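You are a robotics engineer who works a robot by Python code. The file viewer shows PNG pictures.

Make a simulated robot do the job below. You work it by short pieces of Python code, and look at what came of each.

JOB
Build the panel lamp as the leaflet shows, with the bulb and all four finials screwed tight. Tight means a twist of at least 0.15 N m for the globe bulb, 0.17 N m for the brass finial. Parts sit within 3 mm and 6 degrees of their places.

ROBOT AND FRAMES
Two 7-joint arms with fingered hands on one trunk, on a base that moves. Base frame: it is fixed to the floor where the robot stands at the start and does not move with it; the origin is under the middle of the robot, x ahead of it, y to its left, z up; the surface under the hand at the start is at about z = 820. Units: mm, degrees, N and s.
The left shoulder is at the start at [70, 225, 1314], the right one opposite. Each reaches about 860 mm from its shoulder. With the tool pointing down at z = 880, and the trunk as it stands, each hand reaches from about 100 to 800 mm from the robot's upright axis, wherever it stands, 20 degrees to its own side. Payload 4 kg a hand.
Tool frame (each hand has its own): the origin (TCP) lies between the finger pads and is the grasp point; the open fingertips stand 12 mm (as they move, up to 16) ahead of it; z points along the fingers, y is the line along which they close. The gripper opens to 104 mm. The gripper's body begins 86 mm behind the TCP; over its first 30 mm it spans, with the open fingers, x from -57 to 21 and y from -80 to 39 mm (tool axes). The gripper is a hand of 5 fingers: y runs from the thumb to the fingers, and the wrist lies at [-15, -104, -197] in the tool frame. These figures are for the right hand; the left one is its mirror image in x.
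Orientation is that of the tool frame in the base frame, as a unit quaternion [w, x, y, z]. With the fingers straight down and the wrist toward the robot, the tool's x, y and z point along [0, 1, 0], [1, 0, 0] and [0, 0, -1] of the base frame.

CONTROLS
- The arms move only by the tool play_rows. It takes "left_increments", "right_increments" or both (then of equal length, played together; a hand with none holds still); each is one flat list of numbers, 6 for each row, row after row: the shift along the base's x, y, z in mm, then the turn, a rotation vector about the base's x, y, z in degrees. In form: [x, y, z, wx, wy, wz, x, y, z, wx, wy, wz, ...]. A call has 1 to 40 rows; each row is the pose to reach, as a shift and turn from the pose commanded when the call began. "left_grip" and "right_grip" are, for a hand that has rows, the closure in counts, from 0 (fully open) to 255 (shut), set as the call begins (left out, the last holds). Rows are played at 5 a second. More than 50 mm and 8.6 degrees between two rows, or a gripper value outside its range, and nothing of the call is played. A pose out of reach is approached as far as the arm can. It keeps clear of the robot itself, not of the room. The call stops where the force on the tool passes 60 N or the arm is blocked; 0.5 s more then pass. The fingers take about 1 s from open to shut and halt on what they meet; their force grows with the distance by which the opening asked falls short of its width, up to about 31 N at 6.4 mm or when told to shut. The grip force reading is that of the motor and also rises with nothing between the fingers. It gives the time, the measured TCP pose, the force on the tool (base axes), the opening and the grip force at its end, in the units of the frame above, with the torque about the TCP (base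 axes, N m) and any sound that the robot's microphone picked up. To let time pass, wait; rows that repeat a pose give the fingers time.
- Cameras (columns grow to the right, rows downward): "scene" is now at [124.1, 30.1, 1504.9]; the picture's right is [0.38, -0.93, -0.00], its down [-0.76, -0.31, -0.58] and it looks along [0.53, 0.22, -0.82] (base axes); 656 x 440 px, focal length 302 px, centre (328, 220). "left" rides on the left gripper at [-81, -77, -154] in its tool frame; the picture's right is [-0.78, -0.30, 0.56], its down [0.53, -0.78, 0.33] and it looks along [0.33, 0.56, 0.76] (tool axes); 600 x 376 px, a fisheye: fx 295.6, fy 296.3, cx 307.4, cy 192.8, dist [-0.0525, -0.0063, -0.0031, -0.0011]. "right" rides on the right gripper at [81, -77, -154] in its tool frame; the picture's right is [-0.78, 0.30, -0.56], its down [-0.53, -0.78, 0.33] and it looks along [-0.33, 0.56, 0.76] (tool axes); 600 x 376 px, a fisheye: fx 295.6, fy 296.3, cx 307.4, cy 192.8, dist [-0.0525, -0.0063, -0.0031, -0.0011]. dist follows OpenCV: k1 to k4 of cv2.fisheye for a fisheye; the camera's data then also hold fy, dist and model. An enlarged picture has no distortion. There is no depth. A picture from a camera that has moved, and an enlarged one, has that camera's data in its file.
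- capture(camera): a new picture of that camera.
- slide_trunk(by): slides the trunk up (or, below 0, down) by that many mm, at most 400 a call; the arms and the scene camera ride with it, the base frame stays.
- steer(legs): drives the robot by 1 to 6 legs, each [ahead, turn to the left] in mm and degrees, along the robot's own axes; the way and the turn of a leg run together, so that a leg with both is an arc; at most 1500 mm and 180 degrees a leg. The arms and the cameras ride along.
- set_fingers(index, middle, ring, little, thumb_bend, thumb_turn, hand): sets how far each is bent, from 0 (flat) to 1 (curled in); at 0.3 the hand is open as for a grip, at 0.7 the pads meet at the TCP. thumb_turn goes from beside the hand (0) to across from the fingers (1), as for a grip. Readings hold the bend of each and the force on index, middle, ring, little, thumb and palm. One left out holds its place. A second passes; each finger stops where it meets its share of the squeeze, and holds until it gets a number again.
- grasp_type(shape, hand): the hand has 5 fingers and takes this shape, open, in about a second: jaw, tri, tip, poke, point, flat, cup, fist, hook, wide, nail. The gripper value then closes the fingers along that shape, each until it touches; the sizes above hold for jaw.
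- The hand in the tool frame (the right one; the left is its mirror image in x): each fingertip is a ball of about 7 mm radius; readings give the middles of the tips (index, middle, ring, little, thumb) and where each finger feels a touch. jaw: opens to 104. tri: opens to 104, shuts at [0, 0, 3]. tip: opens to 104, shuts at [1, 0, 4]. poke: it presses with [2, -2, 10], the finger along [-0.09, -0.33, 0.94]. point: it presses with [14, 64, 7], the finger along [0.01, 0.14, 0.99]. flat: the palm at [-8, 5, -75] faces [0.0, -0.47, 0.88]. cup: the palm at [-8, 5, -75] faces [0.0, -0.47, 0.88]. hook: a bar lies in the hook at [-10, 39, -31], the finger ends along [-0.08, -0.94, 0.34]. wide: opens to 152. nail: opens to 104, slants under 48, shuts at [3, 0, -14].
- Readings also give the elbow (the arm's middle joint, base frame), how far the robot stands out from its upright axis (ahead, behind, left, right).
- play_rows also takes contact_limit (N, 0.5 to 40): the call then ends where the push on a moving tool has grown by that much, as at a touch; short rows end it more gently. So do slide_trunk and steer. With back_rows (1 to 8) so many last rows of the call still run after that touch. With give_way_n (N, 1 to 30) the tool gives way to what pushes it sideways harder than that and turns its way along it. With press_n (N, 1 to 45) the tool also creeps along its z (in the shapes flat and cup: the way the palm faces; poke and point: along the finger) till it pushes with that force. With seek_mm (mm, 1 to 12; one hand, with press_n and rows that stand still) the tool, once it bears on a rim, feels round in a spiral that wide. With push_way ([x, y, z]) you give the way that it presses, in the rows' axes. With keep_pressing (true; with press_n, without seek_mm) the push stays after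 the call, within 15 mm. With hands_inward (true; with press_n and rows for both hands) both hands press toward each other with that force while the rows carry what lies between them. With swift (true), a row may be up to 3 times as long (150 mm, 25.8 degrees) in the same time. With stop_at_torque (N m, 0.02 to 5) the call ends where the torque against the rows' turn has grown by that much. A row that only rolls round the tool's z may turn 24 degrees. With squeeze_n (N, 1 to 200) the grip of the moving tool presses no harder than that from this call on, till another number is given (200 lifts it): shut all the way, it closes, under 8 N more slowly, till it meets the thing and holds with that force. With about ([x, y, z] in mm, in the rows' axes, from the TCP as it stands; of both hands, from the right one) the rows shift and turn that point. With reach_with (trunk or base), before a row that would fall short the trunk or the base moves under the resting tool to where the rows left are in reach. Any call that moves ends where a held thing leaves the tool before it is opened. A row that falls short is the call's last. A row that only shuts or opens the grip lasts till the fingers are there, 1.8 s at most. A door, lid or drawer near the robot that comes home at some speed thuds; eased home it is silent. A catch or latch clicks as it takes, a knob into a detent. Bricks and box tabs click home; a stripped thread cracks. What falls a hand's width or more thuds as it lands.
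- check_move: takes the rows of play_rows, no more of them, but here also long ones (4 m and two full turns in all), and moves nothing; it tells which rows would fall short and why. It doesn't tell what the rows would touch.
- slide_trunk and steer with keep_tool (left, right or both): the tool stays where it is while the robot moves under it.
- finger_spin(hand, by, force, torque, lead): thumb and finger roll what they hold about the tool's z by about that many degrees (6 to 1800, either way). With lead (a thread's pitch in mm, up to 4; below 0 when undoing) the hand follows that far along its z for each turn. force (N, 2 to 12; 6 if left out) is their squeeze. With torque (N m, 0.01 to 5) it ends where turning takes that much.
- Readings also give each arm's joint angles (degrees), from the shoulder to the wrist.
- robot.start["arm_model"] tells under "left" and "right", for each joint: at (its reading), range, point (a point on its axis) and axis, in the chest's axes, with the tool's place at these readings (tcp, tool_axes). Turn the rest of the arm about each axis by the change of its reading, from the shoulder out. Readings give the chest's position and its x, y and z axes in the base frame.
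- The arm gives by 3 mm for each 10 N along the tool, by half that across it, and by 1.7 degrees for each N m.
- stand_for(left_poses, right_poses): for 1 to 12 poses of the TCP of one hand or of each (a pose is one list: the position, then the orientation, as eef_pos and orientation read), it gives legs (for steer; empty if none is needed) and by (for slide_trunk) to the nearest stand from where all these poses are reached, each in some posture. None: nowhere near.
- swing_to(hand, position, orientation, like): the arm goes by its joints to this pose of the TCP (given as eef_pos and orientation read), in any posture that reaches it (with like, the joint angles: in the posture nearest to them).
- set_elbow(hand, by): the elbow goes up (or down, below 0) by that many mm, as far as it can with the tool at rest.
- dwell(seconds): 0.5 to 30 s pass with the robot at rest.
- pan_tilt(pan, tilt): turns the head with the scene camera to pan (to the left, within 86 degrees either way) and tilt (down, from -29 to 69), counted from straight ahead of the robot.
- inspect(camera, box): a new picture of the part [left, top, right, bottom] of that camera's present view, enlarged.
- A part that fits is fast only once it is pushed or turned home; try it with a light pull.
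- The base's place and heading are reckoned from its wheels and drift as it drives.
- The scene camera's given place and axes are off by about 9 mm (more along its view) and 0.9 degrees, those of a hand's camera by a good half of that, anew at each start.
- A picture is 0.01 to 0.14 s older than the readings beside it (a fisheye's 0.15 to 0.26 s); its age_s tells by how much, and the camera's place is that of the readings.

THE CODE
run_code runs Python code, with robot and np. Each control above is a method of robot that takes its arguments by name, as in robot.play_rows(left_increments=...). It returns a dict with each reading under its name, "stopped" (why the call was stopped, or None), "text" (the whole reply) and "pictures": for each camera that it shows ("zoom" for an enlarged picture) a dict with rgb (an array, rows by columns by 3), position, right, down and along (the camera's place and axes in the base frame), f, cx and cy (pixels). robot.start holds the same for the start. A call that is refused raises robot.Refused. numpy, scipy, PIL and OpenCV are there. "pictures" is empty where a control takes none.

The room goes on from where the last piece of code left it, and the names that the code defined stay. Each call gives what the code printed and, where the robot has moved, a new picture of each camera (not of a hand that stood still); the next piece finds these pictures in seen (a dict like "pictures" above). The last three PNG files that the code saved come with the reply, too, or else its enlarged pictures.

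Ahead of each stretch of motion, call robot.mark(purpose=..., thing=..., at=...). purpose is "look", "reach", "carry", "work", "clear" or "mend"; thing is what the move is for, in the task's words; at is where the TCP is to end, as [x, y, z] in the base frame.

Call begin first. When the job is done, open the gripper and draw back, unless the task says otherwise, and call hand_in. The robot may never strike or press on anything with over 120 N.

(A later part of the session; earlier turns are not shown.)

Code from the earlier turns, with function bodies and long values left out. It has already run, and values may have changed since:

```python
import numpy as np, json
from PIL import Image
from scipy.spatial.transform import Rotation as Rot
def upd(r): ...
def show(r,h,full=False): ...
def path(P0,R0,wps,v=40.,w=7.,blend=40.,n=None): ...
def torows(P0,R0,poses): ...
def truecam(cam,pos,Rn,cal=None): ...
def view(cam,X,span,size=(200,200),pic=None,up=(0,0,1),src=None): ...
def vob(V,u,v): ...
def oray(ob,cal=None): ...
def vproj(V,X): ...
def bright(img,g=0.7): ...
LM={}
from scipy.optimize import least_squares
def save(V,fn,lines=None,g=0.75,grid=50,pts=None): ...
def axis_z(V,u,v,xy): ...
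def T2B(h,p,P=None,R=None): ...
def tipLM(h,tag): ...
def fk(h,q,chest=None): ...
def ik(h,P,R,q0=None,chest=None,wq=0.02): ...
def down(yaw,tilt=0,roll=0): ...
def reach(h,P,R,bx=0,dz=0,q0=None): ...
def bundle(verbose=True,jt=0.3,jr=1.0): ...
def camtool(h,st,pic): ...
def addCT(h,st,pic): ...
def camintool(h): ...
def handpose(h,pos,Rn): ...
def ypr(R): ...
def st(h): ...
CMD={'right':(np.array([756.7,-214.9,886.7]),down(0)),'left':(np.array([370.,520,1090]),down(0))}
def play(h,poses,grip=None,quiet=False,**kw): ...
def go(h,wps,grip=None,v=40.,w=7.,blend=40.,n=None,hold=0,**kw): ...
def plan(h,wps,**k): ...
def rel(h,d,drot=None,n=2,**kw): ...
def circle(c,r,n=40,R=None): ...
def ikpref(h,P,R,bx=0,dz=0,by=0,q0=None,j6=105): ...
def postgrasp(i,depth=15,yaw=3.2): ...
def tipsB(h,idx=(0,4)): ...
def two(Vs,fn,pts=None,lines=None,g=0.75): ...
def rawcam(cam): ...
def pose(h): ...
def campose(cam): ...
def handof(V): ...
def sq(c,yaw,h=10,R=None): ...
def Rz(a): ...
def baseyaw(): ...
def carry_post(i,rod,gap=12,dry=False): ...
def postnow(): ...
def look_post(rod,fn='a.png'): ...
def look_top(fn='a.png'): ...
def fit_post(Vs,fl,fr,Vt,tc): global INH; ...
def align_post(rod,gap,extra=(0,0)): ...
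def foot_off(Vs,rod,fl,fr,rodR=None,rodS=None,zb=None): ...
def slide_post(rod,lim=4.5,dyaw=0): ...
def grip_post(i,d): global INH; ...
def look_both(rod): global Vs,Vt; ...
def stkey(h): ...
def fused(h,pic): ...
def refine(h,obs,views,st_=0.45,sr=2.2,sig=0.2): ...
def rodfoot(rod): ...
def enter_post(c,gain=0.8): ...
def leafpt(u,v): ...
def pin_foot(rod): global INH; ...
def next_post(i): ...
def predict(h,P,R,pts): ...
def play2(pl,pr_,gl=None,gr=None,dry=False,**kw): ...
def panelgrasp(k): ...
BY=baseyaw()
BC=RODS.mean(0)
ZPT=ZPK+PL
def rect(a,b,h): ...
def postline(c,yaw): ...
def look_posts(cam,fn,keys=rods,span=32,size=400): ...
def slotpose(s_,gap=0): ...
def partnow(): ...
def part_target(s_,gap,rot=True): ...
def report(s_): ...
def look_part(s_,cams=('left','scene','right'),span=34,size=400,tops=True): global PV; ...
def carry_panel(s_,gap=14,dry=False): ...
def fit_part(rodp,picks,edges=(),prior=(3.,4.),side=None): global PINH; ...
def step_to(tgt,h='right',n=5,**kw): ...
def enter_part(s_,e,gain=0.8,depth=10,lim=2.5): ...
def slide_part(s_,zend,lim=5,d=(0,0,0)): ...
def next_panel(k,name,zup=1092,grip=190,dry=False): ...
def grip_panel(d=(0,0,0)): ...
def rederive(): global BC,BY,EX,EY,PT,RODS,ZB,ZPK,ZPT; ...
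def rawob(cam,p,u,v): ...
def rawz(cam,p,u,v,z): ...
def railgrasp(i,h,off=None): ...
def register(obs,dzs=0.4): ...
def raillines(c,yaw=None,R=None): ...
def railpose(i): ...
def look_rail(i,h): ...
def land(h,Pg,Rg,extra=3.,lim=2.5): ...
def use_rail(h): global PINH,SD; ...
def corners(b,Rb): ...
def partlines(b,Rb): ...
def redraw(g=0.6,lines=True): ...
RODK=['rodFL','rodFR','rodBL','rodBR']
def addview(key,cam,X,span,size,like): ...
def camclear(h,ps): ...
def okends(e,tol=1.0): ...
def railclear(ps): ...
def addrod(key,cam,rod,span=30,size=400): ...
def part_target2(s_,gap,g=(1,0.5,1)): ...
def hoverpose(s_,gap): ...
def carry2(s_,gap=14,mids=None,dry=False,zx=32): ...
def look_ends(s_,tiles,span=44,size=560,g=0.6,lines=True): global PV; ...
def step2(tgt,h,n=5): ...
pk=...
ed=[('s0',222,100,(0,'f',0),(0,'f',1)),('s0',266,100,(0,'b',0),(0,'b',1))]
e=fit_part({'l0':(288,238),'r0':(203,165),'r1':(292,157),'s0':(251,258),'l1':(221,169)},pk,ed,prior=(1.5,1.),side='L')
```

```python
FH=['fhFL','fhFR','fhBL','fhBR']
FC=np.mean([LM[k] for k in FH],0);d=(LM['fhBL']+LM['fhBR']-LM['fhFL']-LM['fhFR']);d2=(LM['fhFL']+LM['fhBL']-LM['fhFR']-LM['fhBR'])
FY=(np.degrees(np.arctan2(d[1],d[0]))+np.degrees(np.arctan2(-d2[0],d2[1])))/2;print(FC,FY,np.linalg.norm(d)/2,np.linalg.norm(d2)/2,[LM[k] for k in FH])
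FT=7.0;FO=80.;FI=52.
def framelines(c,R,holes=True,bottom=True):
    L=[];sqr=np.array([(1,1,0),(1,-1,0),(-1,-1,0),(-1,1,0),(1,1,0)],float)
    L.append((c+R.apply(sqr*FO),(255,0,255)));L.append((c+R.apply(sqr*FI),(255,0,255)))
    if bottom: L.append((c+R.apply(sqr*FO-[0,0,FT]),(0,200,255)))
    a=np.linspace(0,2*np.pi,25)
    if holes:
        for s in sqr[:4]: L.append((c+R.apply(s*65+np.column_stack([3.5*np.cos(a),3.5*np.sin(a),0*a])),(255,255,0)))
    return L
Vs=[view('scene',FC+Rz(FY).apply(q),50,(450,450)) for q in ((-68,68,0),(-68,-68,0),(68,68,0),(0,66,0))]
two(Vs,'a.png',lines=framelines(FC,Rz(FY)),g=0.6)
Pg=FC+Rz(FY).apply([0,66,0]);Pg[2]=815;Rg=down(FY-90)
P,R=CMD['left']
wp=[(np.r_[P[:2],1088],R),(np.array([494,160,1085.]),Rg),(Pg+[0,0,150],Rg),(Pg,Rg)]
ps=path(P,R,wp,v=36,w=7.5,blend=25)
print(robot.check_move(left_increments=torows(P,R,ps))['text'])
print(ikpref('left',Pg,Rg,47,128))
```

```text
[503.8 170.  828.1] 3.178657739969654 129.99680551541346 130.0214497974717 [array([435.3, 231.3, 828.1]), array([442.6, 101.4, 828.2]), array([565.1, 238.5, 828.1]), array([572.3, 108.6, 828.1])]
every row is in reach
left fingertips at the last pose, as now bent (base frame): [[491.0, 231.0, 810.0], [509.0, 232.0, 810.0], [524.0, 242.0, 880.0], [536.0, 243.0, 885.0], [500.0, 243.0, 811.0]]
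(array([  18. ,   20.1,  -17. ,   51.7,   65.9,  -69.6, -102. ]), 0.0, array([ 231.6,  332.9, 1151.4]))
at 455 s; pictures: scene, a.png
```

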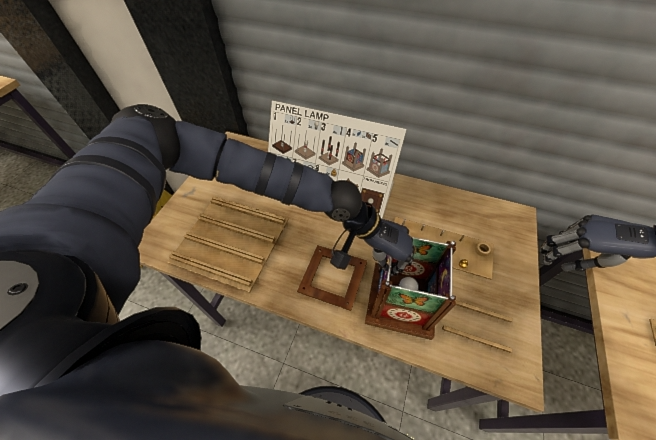

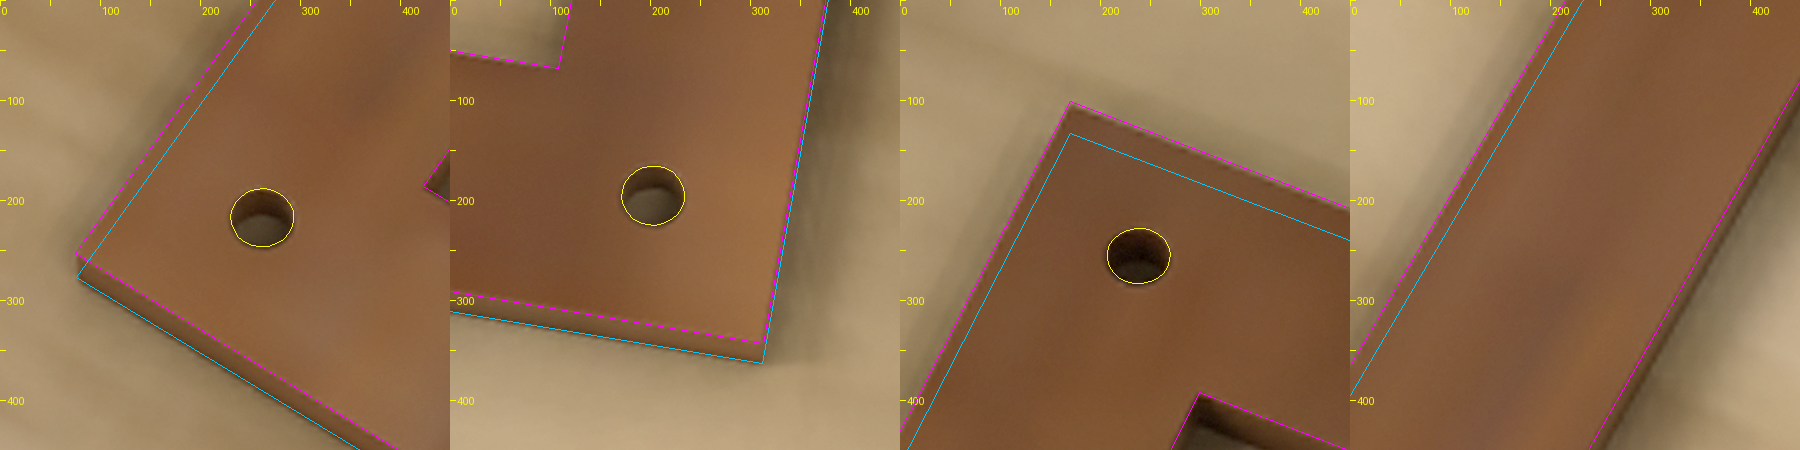

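```python
P,R=CMD['left'];Ph=Pg+[0,0,70]
wp=[(np.r_[P[:2],1088],R),(np.array([494,165,1085.]),Rg),(Pg+[0,0,170],Rg),(Ph,Rg)]
ps=[(P,R)]*2+path(P,R,wp,v=36,w=7.5,blend=18)
for p,r_ in ps: print(p.round(0),round(ypr(r_)[0]),end=' | ')
robot.mark(purpose='reach',thing='top frame',at=Pg.tolist())
r=play('left',ps,grip=190)
r=upd(robot.grasp_type(shape='nail',hand='left'));show(r,'left');print(r['left_fingertips'],r['left_bend'])
```

```text
[ 483.   28. 1033.] -81 | [ 483.   28. 1033.] -81 | [ 483.   28. 1043.] -81 | [ 483.   29. 1073.] -81 | [ 485.   46. 1088.] -82 | [ 487.   80. 1087.] -83 | [ 490.  113. 1086.] -84 | [ 493.  147. 1085.] -86 | [ 495.  174. 1072.] -87 | [ 496.  193. 1045.] -87 | [ 498.  212. 1018.] -87 | [500. 231. 990.] -87 | [500. 236. 959.] -87 | [500. 236. 925.] -87 | [500. 236. 895.] -87 | [500. 236. 885.] -87 | t 459.9 stopped: None
  eef_pos [500.6, 236.5, 884.3] | contact_force [-0.9, 0.3, 0.1] | wrist_torque [0.0, -0.01, -0.01] | opening 24.4 | grasp_force 0.0 | finger forces [0.0, 0.0, 0.0, 0.1, 0.0, 0.0] | joint angles [50.1, 46.5, -94.8, 70.9, 122.6, -38.5, -92.5]
   ["left joints allow a turn about the tool's z of: [120.0, -30.0]"]
  pose left [499.9 236.8 883.9] yaw,tilt,roll [-86.93, -0.31, 0.04] tips [[-9.4, 19.9, 3.4], [9.2, 19.9, 4.1], [0.2, -21.1, 3.0]]
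t 460.8 stopped: None
  eef_pos [500.9, 236.8, 884.5] | contact_force [-0.3, 0.5, -0.3] | wrist_torque [0.02, -0.02, 0.01] | opening 102.9 | grasp_force 0.0 | finger forces [0.0, 0.0, 0.1, 0.0, 0.1, 0.0] | joint angles [50.1, 46.6, -94.9, 71.0, 122.5, -38.5, -92.5]
[[0.2, 58.3, 3.7], [8.6, -4.7, -44.2], [25.3, -7.3, -55.6], [35.9, -7.9, -62.7], [-0.5, -58.0, 2.5]] [0.31, 0.91, 0.95, 0.96, 0.33, 0.97]
at 461 s; pictures: scene, left
```

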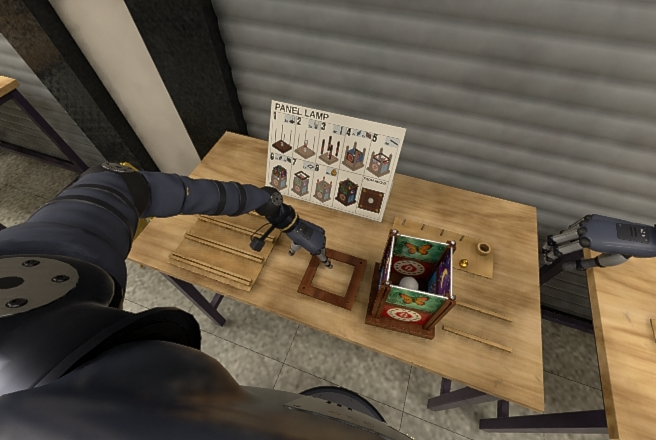

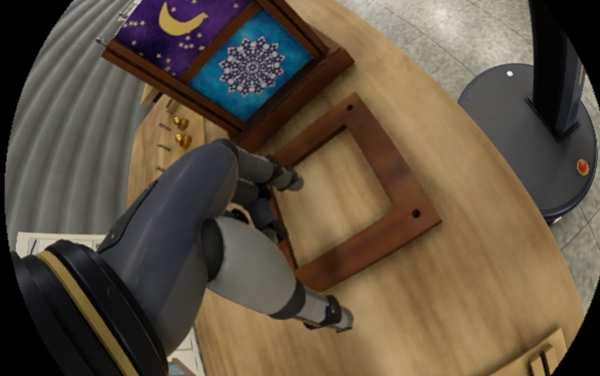

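```python
r=rel('left',[0,0,-40],n=5,grip=152)
print(r['left_fingertips'],r['left_bend'],r['left_opening'])
Xm=Pg*[1,1,0]+[0,0,840]
def look_pinch(X=None,span=110):
    X=Xm if X is None else X
    Vs=[view('left',X,span,(800,700)),view('scene',X,span,(800,700))]
    two(Vs,'a.png',lines=framelines(FC,Rz(FY)),pts=tipsB('left',(0,4)),g=0.65);return Vs
Vs=look_pinch()
```

```text
t 462.3 stopped: None
  eef_pos [499.9, 236.3, 844.5] | contact_force [-0.2, -0.5, 0.3] | wrist_torque [0.0, -0.01, 0.02] | opening 42.8 | grasp_force 0.1 | finger forces [0.0, 0.0, 0.1, 0.1, 0.0, 0.1] | joint angles [45.3, 41.0, -92.3, 60.6, 126.2, -39.5, -100.5]
   ["left joints allow a turn about the tool's z of: [110.0, -70.0]"]
  pose left [498.9 236.6 844.3] yaw,tilt,roll [-86.95, -0.31, 0.08] tips [[-1.1, 27.9, -13.1], [10.2, -4.3, -47.0], [-1.7, -29.1, -14.8]]
[[-1.1, 27.9, -13.1], [10.2, -4.3, -47.0], [25.3, -7.3, -55.6], [35.9, -7.9, -62.7], [-1.7, -29.1, -14.8]] [0.63, 0.93, 0.95, 0.96, 0.41, 1.0] 42.8
at 462 s; pictures: scene, left, a.png
```

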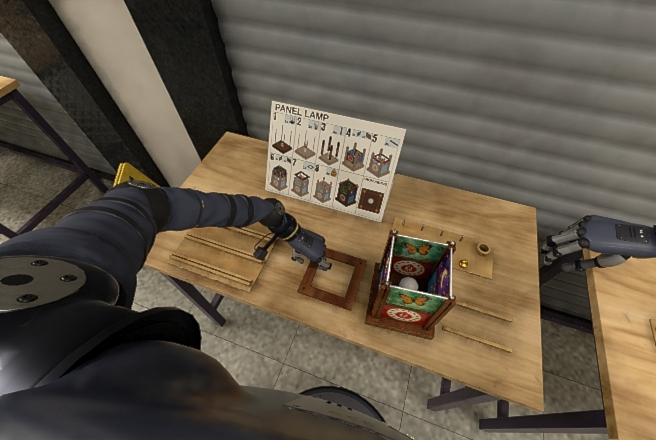

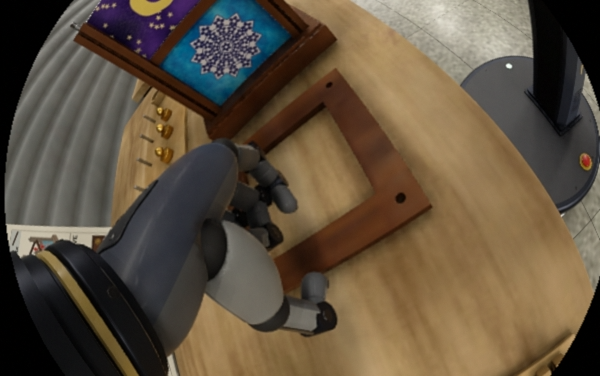

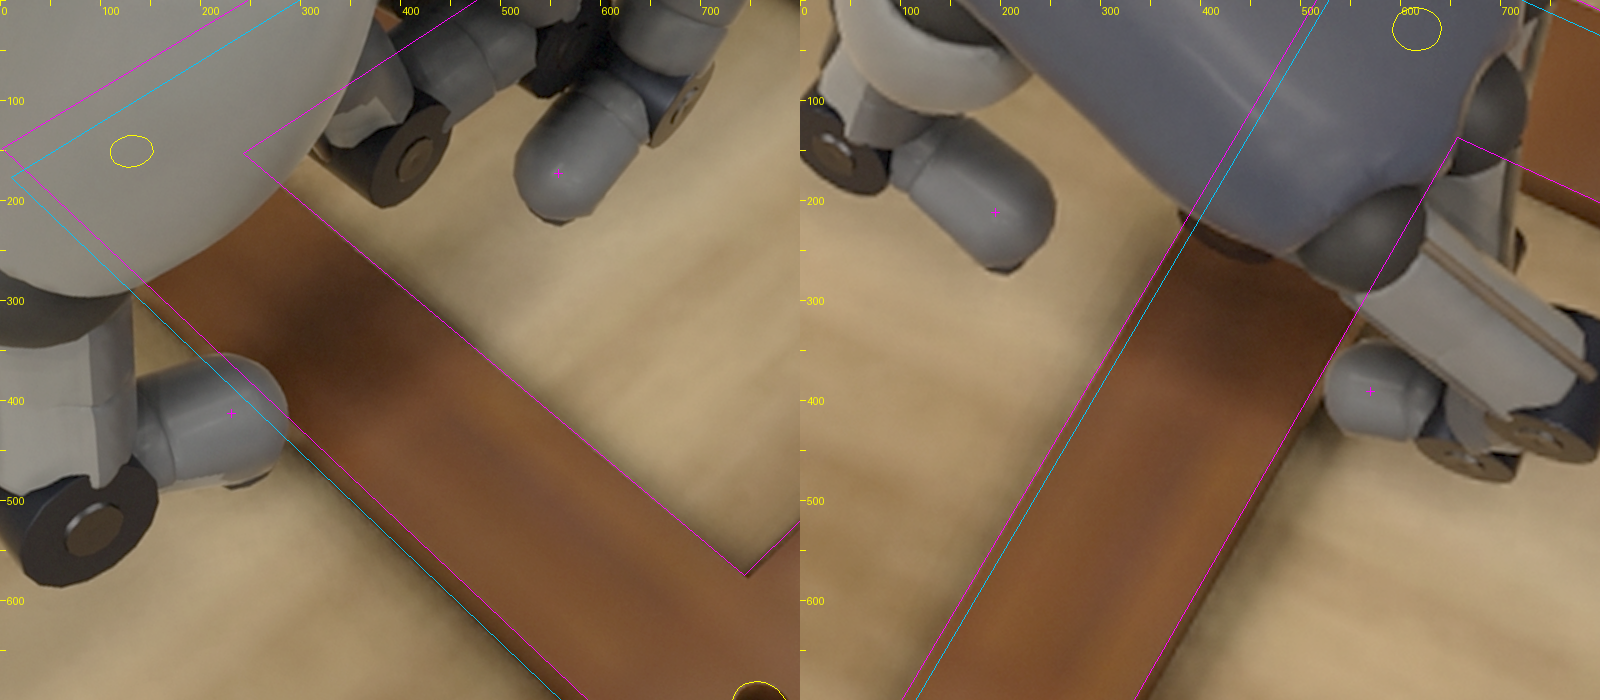

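```python
P,R=CMD['left'];Pm,_=pose('left');d=np.array([502,235.7,819.5])-Pm;d[:2]*=0.8
r=rel('left',d,n=4)
r=play('left',[CMD['left']]*3,press_n=3)
print(r['left_fingertips'],r['left_touch'],r['text'][-300:])
Xm=Pg*[1,1,0]+[0,0,826];Vs=look_pinch(span=90)
```

```text
t 463.6 stopped: None
  eef_pos [502.0, 235.7, 819.0] | contact_force [0.0, -0.1, 0.2] | wrist_torque [-0.02, 0.0, 0.02] | opening 42.7 | grasp_force 0.2 | finger forces [0.0, 0.0, 0.0, 0.0, 0.0, 0.0] | joint angles [42.4, 36.6, -89.5, 52.3, 127.6, -41.5, -105.4]
   ["left joints allow a turn about the tool's z of: [50.0, -70.0]"]
  pose left [501.9 235.4 818.7] yaw,tilt,roll [-86.96, -0.33, 0.1] tips [[-1.1, 27.9, -13.1], [10.2, -4.3, -47.0], [-1.7, -29.1, -14.8]]
t 464.4 stopped: None
  eef_pos [501.7, 235.7, 815.5] | contact_force [0.8, -0.3, -0.9] | wrist_torque [-0.01, 0.02, 0.0] | opening 42.7 | grasp_force 0.1 | finger forces [0.1, 0.0, 0.0, 0.0, 0.0, 0.0] | joint angles [42.0, 36.0, -89.1, 51.2, 127.8, -41.7, -106.1]
   ["left joints allow a turn about the tool's z of: [50.0, -70.0]"]
  pose left [501.7 235.7 815. ] yaw,tilt,roll [-86.91, -0.41, -0.03] tips [[-1.1, 27.9, -13.1], [10.2, -4.3, -47.0], [-1.7, -29.1, -14.8]]
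Traceback (most recent call last):
  File "code200", line 4, in <module>
    print(r['left_fingertips'],r['left_touch'],r['text'][-300:])
                               ~^^^^^^^^^^^^^^
KeyError: 'left_touch'
at 464 s; pictures: scene, left
```

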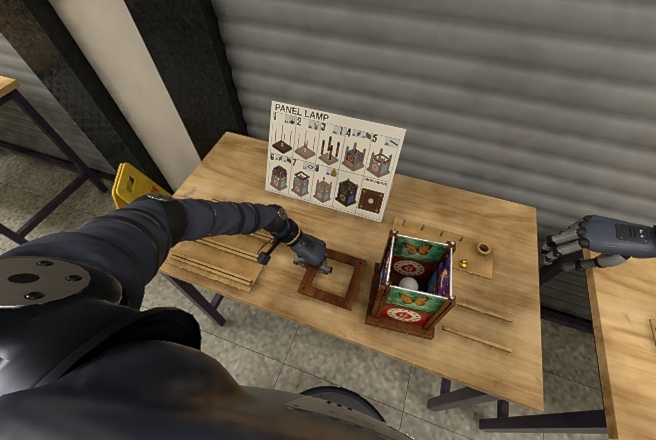

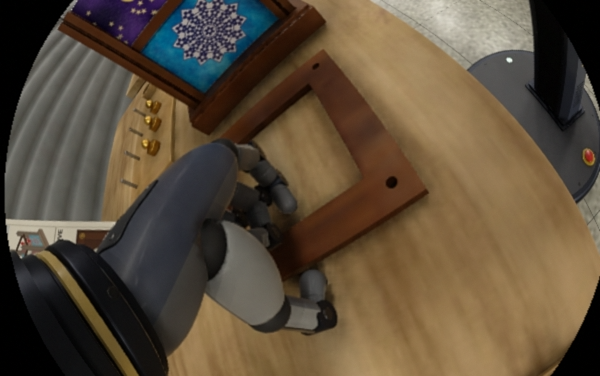

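```python
r=play('left',[CMD['left']]*5,press_n=3)
print(r['left_fingertips'],r.get('left_touch'),r.get('left_mean force'))
Xm=Pg*[1,1,0]+[0,0,826];Vs=look_pinch(span=90)
```

```text
t 465.7 stopped: None
  eef_pos [503.1, 233.5, 813.7] | contact_force [0.7, -0.1, 3.3] | wrist_torque [-0.07, -0.01, 0.03] | opening 42.1 | grasp_force 0.0 | finger forces [2.8, 0.0, 0.1, 0.1, 0.1, 0.0] | joint angles [41.5, 35.3, -88.3, 49.8, 128.2, -42.3, -107.2]
   ["left joints allow a turn about the tool's z of: [40.0, -70.0]"]
  pose left [503.1 234.2 813.3] yaw,tilt,roll [-86.81, -0.0, 0.14] tips [[-1.1, 27.9, -13.1], [10.2, -4.3, -47.0], [-1.7, -29.1, -14.8]]
[[-1.1, 27.9, -13.1], [10.2, -4.3, -47.0], [25.3, -7.3, -55.6], [35.9, -7.9, -62.7], [-1.7, -29.1, -14.8]] [[-4.9, 23.5, -7.3], None, None, None, None] [0.35, -0.17, 1.68]
at 466 s; pictures: scene, a.png
```

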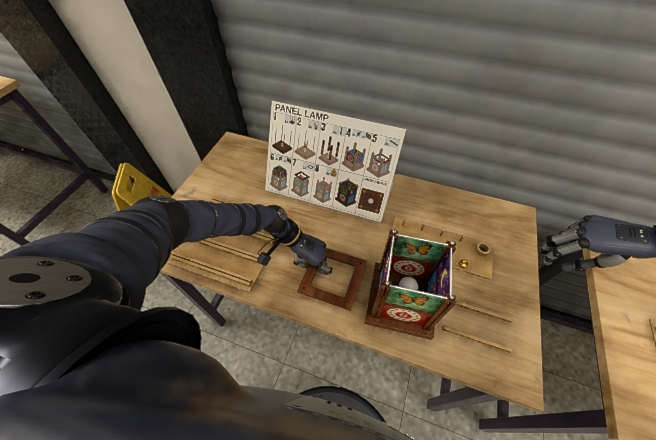

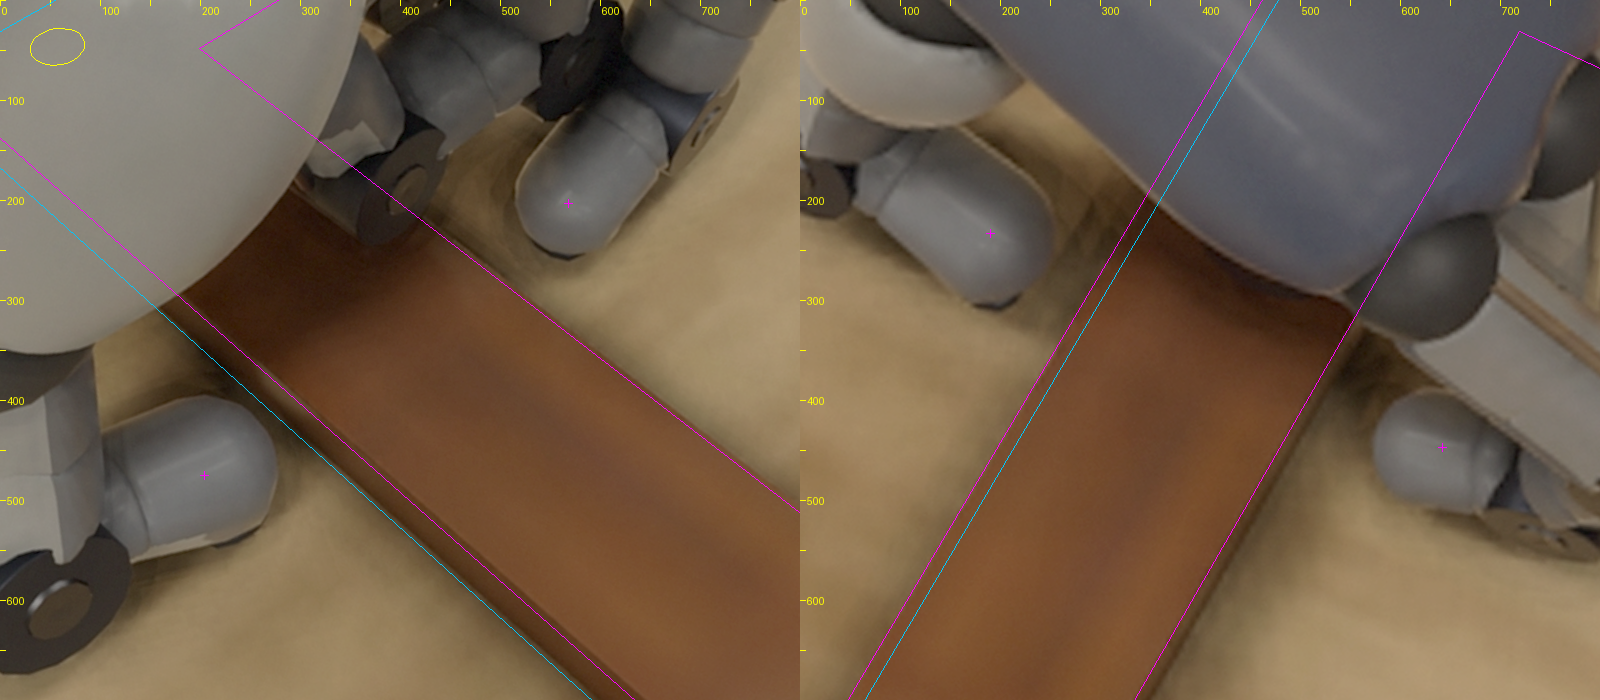

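```python
r=play('left',[CMD['left']]*3,grip=255,squeeze_n=13,press_n=3)
print(r['left_fingertips'],r.get('left_touch'),r.get('left_mean force'))
Vs=look_pinch(span=90)
```

```text
t 466.8 stopped: None
  eef_pos [502.9, 233.0, 813.7] | contact_force [1.6, -0.7, 2.6] | wrist_torque [-0.03, 0.01, 0.0] | opening 28.6 | grasp_force 0.0 | finger forces [2.5, 0.0, 0.0, 0.0, 0.0, 0.1] | joint angles [41.5, 35.3, -88.3, 49.9, 128.1, -42.3, -107.1]
   ["left joints allow a turn about the tool's z of: [40.0, -70.0]"]
  pose left [503.  233.9 813.2] yaw,tilt,roll [-86.88, -0.09, 0.19] tips [[-2.7, 15.9, -14.1], [10.2, -4.3, -47.0], [-0.7, -28.3, -15.8]]
[[-2.7, 15.9, -14.1], [10.2, -4.3, -47.0], [25.3, -7.3, -55.6], [35.9, -7.9, -62.7], [-0.7, -28.3, -15.8]] [[-5.9, 13.3, -7.0], None, None, None, None] [0.21, -1.24, 3.11]
at 467 s; pictures: scene, left, a.png
```

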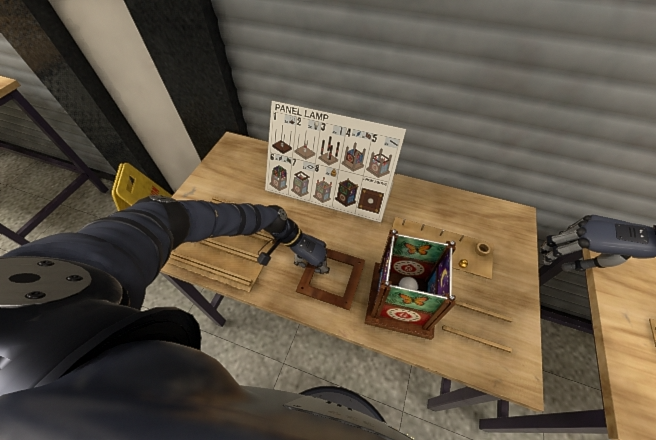

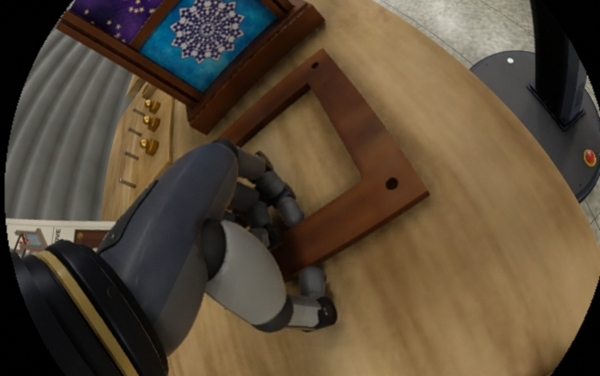

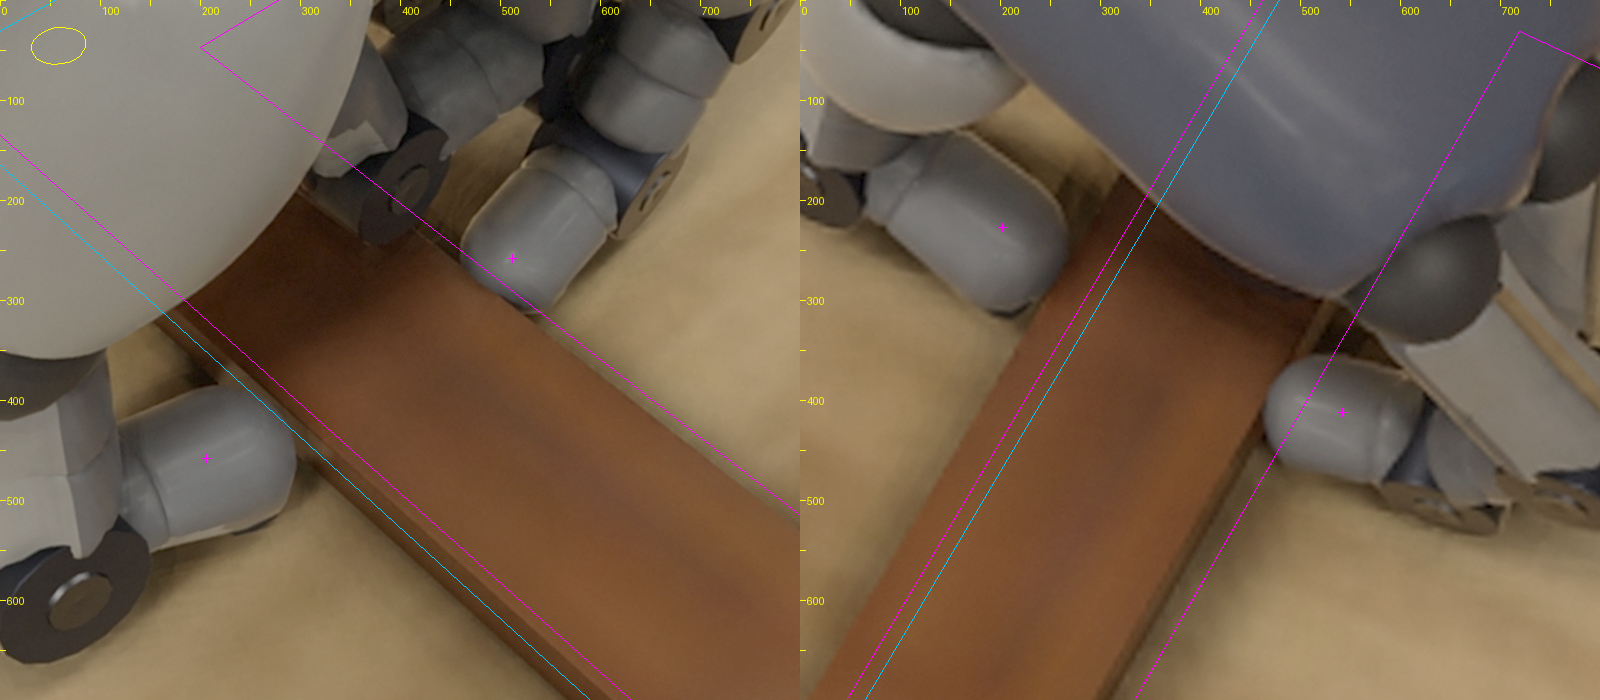

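```python
r=play('left',[CMD['left']]*5,grip=255,squeeze_n=13,press_n=3)
print(r['left_fingertips'],r.get('left_touch'),r.get('left_mean force'))
Vs=look_pinch(span=90)
```

```text
t 468.2 stopped: None
  eef_pos [502.0, 235.5, 813.6] | contact_force [-0.2, 0.3, 2.5] | wrist_torque [0.02, 0.02, -0.01] | opening 21.2 | grasp_force 12.5 | finger forces [13.8, 0.0, 0.0, 0.1, 14.9, 0.0] | joint angles [41.6, 35.5, -88.4, 50.2, 127.8, -42.1, -106.8]
   ["left joints allow a turn about the tool's z of: [40.0, -70.0]"]
  pose left [501.8 236.  813.4] yaw,tilt,roll [-86.92, -0.22, 0.18] tips [[-3.0, 16.0, -13.9], [9.3, -4.7, -56.9], [-1.3, -22.8, -13.9]]
[[-3.0, 16.0, -13.9], [9.3, -4.7, -56.9], [25.3, -6.6, -64.4], [35.8, -7.1, -69.4], [-1.3, -22.8, -13.9]] [[0.1, 11.5, -9.8], None, None, None, [0.3, -17.2, -9.8]] [-0.18, 0.89, 3.6]
at 468 s; pictures: scene, left, a.png
```

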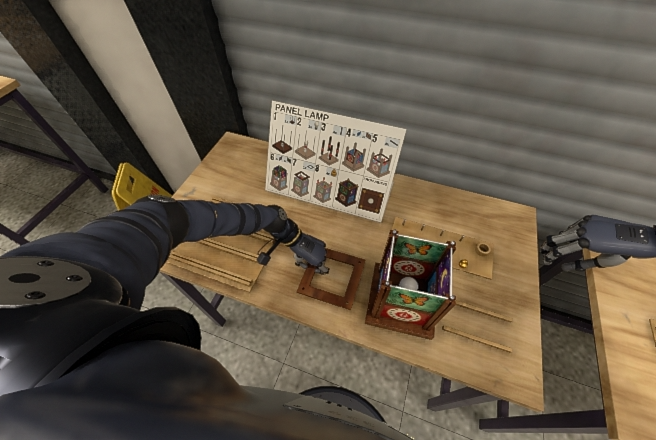

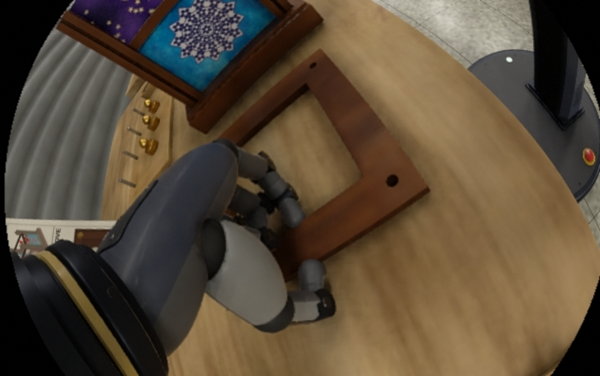

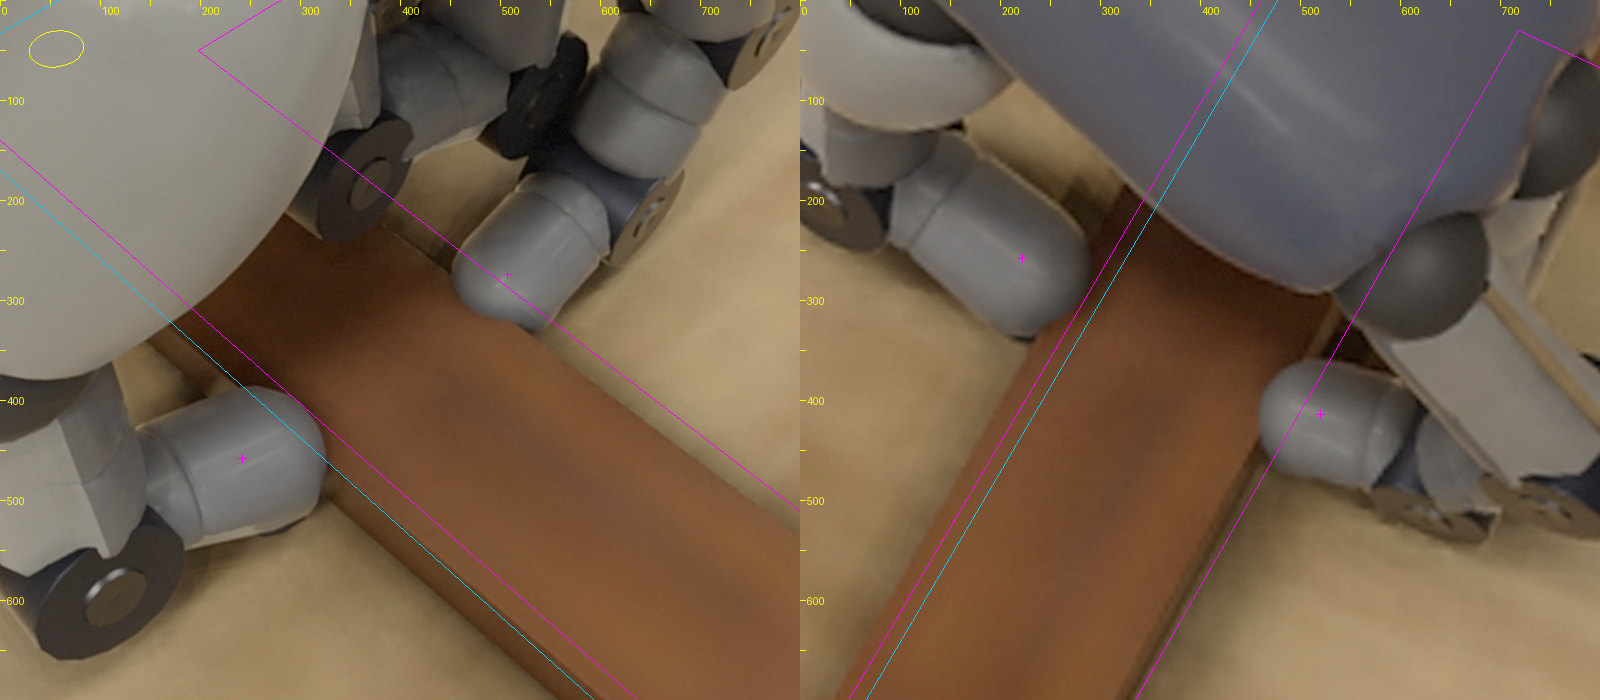

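```python
Ptop=np.r_[BC[:2]+Rz(BY).apply([0,65,0])[:2],ZPT-7]
robot.mark(purpose='carry',thing='top frame',at=Ptop.tolist())
P0,R0=pose('left');c0=FC+Rz(FY).apply([0,3.5,0]);FINH=(R0.inv().apply(c0-P0),R0.inv()*Rz(FY))
P,R=CMD['left']
r=play('left',[(P+[0,0,z],R) for z in (4,11,19,26,28)])
print(r['left_fingertips'],r.get('left_touch'))
def framenow():
    P,R=pose('left');return P+R.apply(FINH[0]),R*FINH[1]
HS={'FL':(-65,65,0),'FR':(-65,-65,0),'BL':(65,65,0),'BR':(65,-65,0)}
def look_frame(tiles,span=56,size=450,cols=3,g=0.6,rodpts=True):
    global PV
    c,R=framenow();PV={};pics={}
    for t in tiles:
        cam={'l':'left','r':'right','s':'scene'}[t[0]];pics.setdefault(cam,campose(cam));X=c+R.apply(HS[t[1:]])-[0,0,4]
        V=view(cam,X,span,(size,size),pics[cam]);V['rod']='rod'+t[1:];PV[t]=V
    redraw_frame(cols,g)
def redraw_frame(cols=3,g=0.6,lines=True):
    c,R=framenow();L=framelines(c,R) if lines else None;Vs=list(PV.values());rows=[]
    for i in range(0,len(Vs),cols):
        two((Vs[i:i+cols]*cols)[:cols],'tmp2_.png',lines=L,pts=[LM[k] for k in RODK],g=g);rows.append(np.array(Image.open('tmp2_.png')))
    import os;os.remove('tmp2_.png');Image.fromarray(np.vstack(rows)).save('a.png')
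look_frame(['lFL','lFR','sFL','sFR','sBR','sBL'])
```

```text
t 469.7 stopped: None
  eef_pos [503.1, 235.8, 840.2] | contact_force [0.0, 0.1, -0.8] | wrist_torque [0.09, 0.03, 0.03] | opening 20.9 | grasp_force 13.1 | finger forces [13.1, 0.1, 0.0, 0.0, 12.9, 0.0] | joint angles [44.1, 40.1, -90.0, 59.1, 124.8, -40.5, -100.5]
   ["left joints allow a turn about the tool's z of: [100.0, -70.0]"]
  pose left [502.9 235.7 840.8] yaw,tilt,roll [-86.92, -0.29, 0.15] tips [[-3.0, 16.0, -13.9], [9.7, -2.7, -58.7], [-1.5, -21.3, -13.9]]
[[-3.0, 16.0, -13.9], [9.7, -2.7, -58.7], [25.2, -4.1, -65.0], [36.9, -6.4, -70.0], [-1.5, -21.3, -13.9]] [[-1.5, 11.0, -10.2], None, None, None, [-0.1, -16.3, -10.3]]
at 470 s; pictures: scene, left, a.png
```

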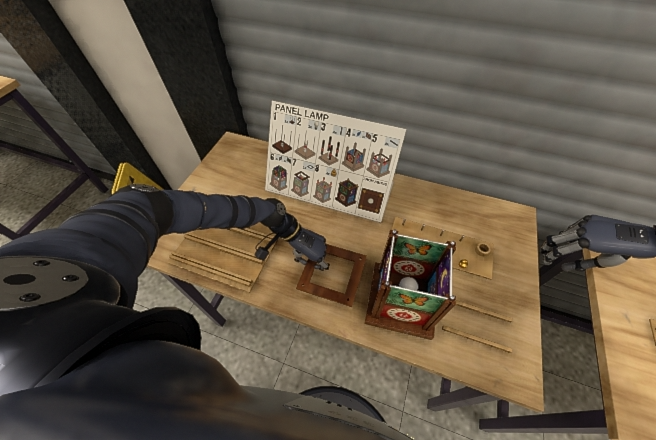

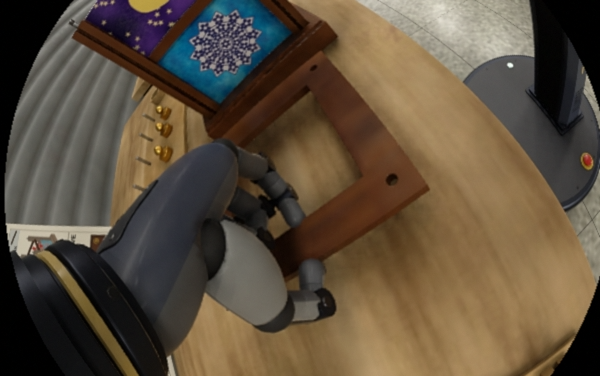

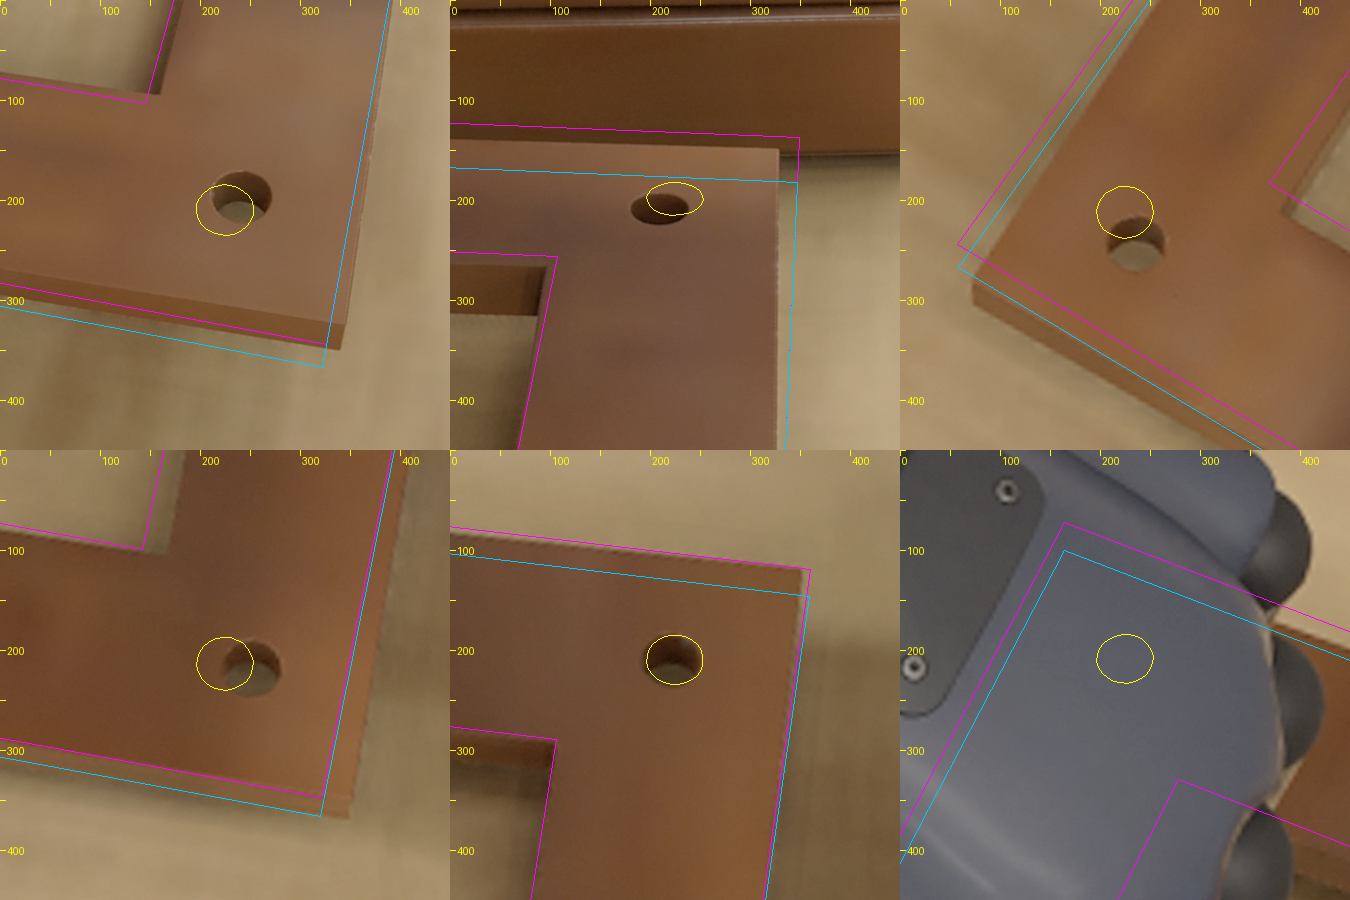

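```python
def fit_frame(picks,rodp={},prior=(3.,3.),edges=()):
    """picks [(view,u,v,local point)]"""
    global FINH
    for h in ('left','right'):
        ob=[(PV[k],u,v,LM[PV[k]['rod']]) for k,(u,v) in rodp.items() if PV[k]['cam']==h]
        if ob: refine(h,ob,list(PV.values()),st_=0.7,sig=0.12)
    sh=[(k,np.array(uv)-vproj(PV[k],LM[PV[k]['rod']])[0]) for k,uv in rodp.items() if PV[k]['cam']=='scene']
    if sh:
        dps=[]
        for k,m in sh:
            V=PV[k];o,Rt=truecam('scene',V['pos'],V['Rn']);A=Rt@V['Rv'];D=np.linalg.norm(LM[V['rod']]-o);dps.append(-(A[:,0]*m[0]+A[:,1]*m[1])*D/V['f'])
        dp=np.mean(dps,0);print('scene shift',dp)
        for V in PV.values():
            if V['cam']=='scene': V['pos']=V['pos']+dp
    c0,R0=framenow();g=np.array([0,66,0.])
    def po(x):
        R=Rot.from_rotvec(np.radians(x[3:]))*R0;return c0+R0.apply(g)+x[:3]-R.apply(g),R
    def f(x,pr=True):
        c,R=po(x);e=[]
        for k,u,v,q in picks:
            o,d=oray(vob(PV[k],u,v));w=c+R.apply(q)-o;e.append((w-d*(w@d))/0.2)
        for k,u,v,qa,qb in edges:
            o,d=oray(vob(PV[k],u,v));a=c+R.apply(qa);n=np.cross(d,R.apply(np.array(qb,float)-qa));e.append([(a-o)@n/np.linalg.norm(n)/0.2])
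        if not pr: return [round(float(np.linalg.norm(q)*0.2),2) for q in e]
        return np.r_[np.concatenate(e),x[:3]/prior[0],x[3:]/prior[1]]
    s=least_squares(f,np.zeros(6),loss='soft_l1');c,Rf=po(s.x);print('moved',s.x,'res',f(s.x,False))
    P,R=pose('left');FINH=(R.inv().apply(c-P),R.inv()*Rf);return frame_report()
def frame_report():
    c,R=framenow();out={}
    for k,q in HS.items():
        out[k]=Rz(BY).inv().apply(c+R.apply(np.array(q)-[0,0,FT])-LM['rod'+k])
    print('  hole bottoms - rod tips:',{k:v.round(1).tolist() for k,v in out.items()},'yaw,pitch,roll',(Rz(BY).inv()*R).as_euler('ZYX',degrees=True));return out
def frame_target(gap,roll=0.,g=1.):
    P,R=pose('left');c,Rf=framenow();tR=Rz(BY)*Rot.from_euler('x',roll,degrees=True)
    if g!=1:
        eu=(tR.inv()*Rf).as_euler('ZYX',degrees=True);tR=tR*Rot.from_euler('ZYX',eu*[0,1-g,1-g],degrees=True)
    tc=np.r_[BC[:2],BC[2]+gap]+tR.apply([0,0,FT]);dR=tR*Rf.inv();Pn=tc+dR.apply(P-c);Pc,Rc=CMD['left'];return Pc+(Pn-P),dR*Rc
H=lambda k,u,v:(k,u,v,HS[k[1:3]])
e=fit_frame([H('lFL',243,197),H('lFR',210,208),H('sFL',236,244),H('sFR',252,218),H('sBR',222,211),('lFL',346,323,(-80,80,0)),('lFL',341,350,(-80,80,-FT)),('lFR',329,149,(-80,-80,0))])
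print(framenow()[1].as_euler('ZYX',degrees=True))
Pt,Rt=frame_target(10);print(Pt,ypr(Rt))
```

```text
moved [-1.6 -1.4 -1.9  0.9  0.1  1.6] res [0.04, 0.24, 0.57, 0.48, 0.07, 0.32, 0.23, 0.18]
  hole bottoms - rod tips: {'FL': [33.0, 206.8, -213.5], 'FR': [22.7, 207.3, -215.8], 'BL': [32.4, 196.7, -213.7], 'BR': [22.2, 197.1, -216.0]} yaw,pitch,roll [-4.5  0.1  1. ]
[4.8 0.1 1. ]
[ 502.3   31.8 1065. ] [-82.4, 0.77, 0.31]
at 470 s; pictures: none, as the robot has not moved
```

```python
P,R=CMD['left']
wp=[(np.array([P[0],P[1]+2,1040.]),Rz(1.5)*R),(np.array([P[0],P[1]-22,1082.]),Rt),(Pt+[0,30,16],Rt),(Pt,Rt)]
ps=path(P,R,wp,v=28,w=6,blend=16)
Pm,Rm=pose('left');worst=1e9
for p,r_ in ps[:-1]:
    c=p+r_.apply(FINH[0]);Rf=r_*FINH[1]
    for k in RODK:
        q=Rf.inv().apply(LM[k]-c);dxy=max(0,max(abs(q[0]),abs(q[1]))-80-10);dz=max(0,-q[2]-FT);worst=min(worst,np.hypot(dxy,dz))
c=robot.check_move(left_increments=torows(P,R,ps))['text'];print(len(ps),c.split('\n')[0],'clear',worst)
if worst>9 and 'every row is in reach' in c:
    r=play('left',ps);print(r.get('left_touch'));frame_report()
    look_frame(['lFL','lFR','lBR','sFL','sFR','sBR','rFR','rBR','rFL'],span=60)
```

```text
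17 every row is in reach clear 14.96472040329829
t 473.5 stopped: None
  eef_pos [502.5, 30.7, 1064.6] | contact_force [0.6, -0.6, -1.1] | wrist_torque [0.04, 0.0, -0.01] | opening 20.9 | grasp_force 12.8 | finger forces [13.2, 0.0, 0.0, 0.0, 13.2, 0.1] | joint angles [73.8, 36.8, -102.4, 101.7, 85.9, -35.3, -21.8]
   ["left joints allow a turn about the tool's z of: [160.0, -170.0]"]
  pose left [ 502.4   30.9 1064.6] yaw,tilt,roll [-82.26, 0.82, -0.06] tips [[-3.0, 16.0, -13.9], [9.7, -2.7, -58.7], [-1.2, -21.7, -13.9]]
[[-0.7, 10.8, -9.7], None, None, None, [1.4, -17.6, -10.4]]
  hole bottoms - rod tips: {'FL': [-1.0, -0.6, 10.6], 'FR': [-0.7, -0.5, 10.8], 'BL': [-1.1, -0.2, 9.9], 'BR': [-0.8, -0.3, 10.1]} yaw,pitch,roll [ 0.1  0.3 -0.1]
at 473 s; pictures: scene, left, a.png
```

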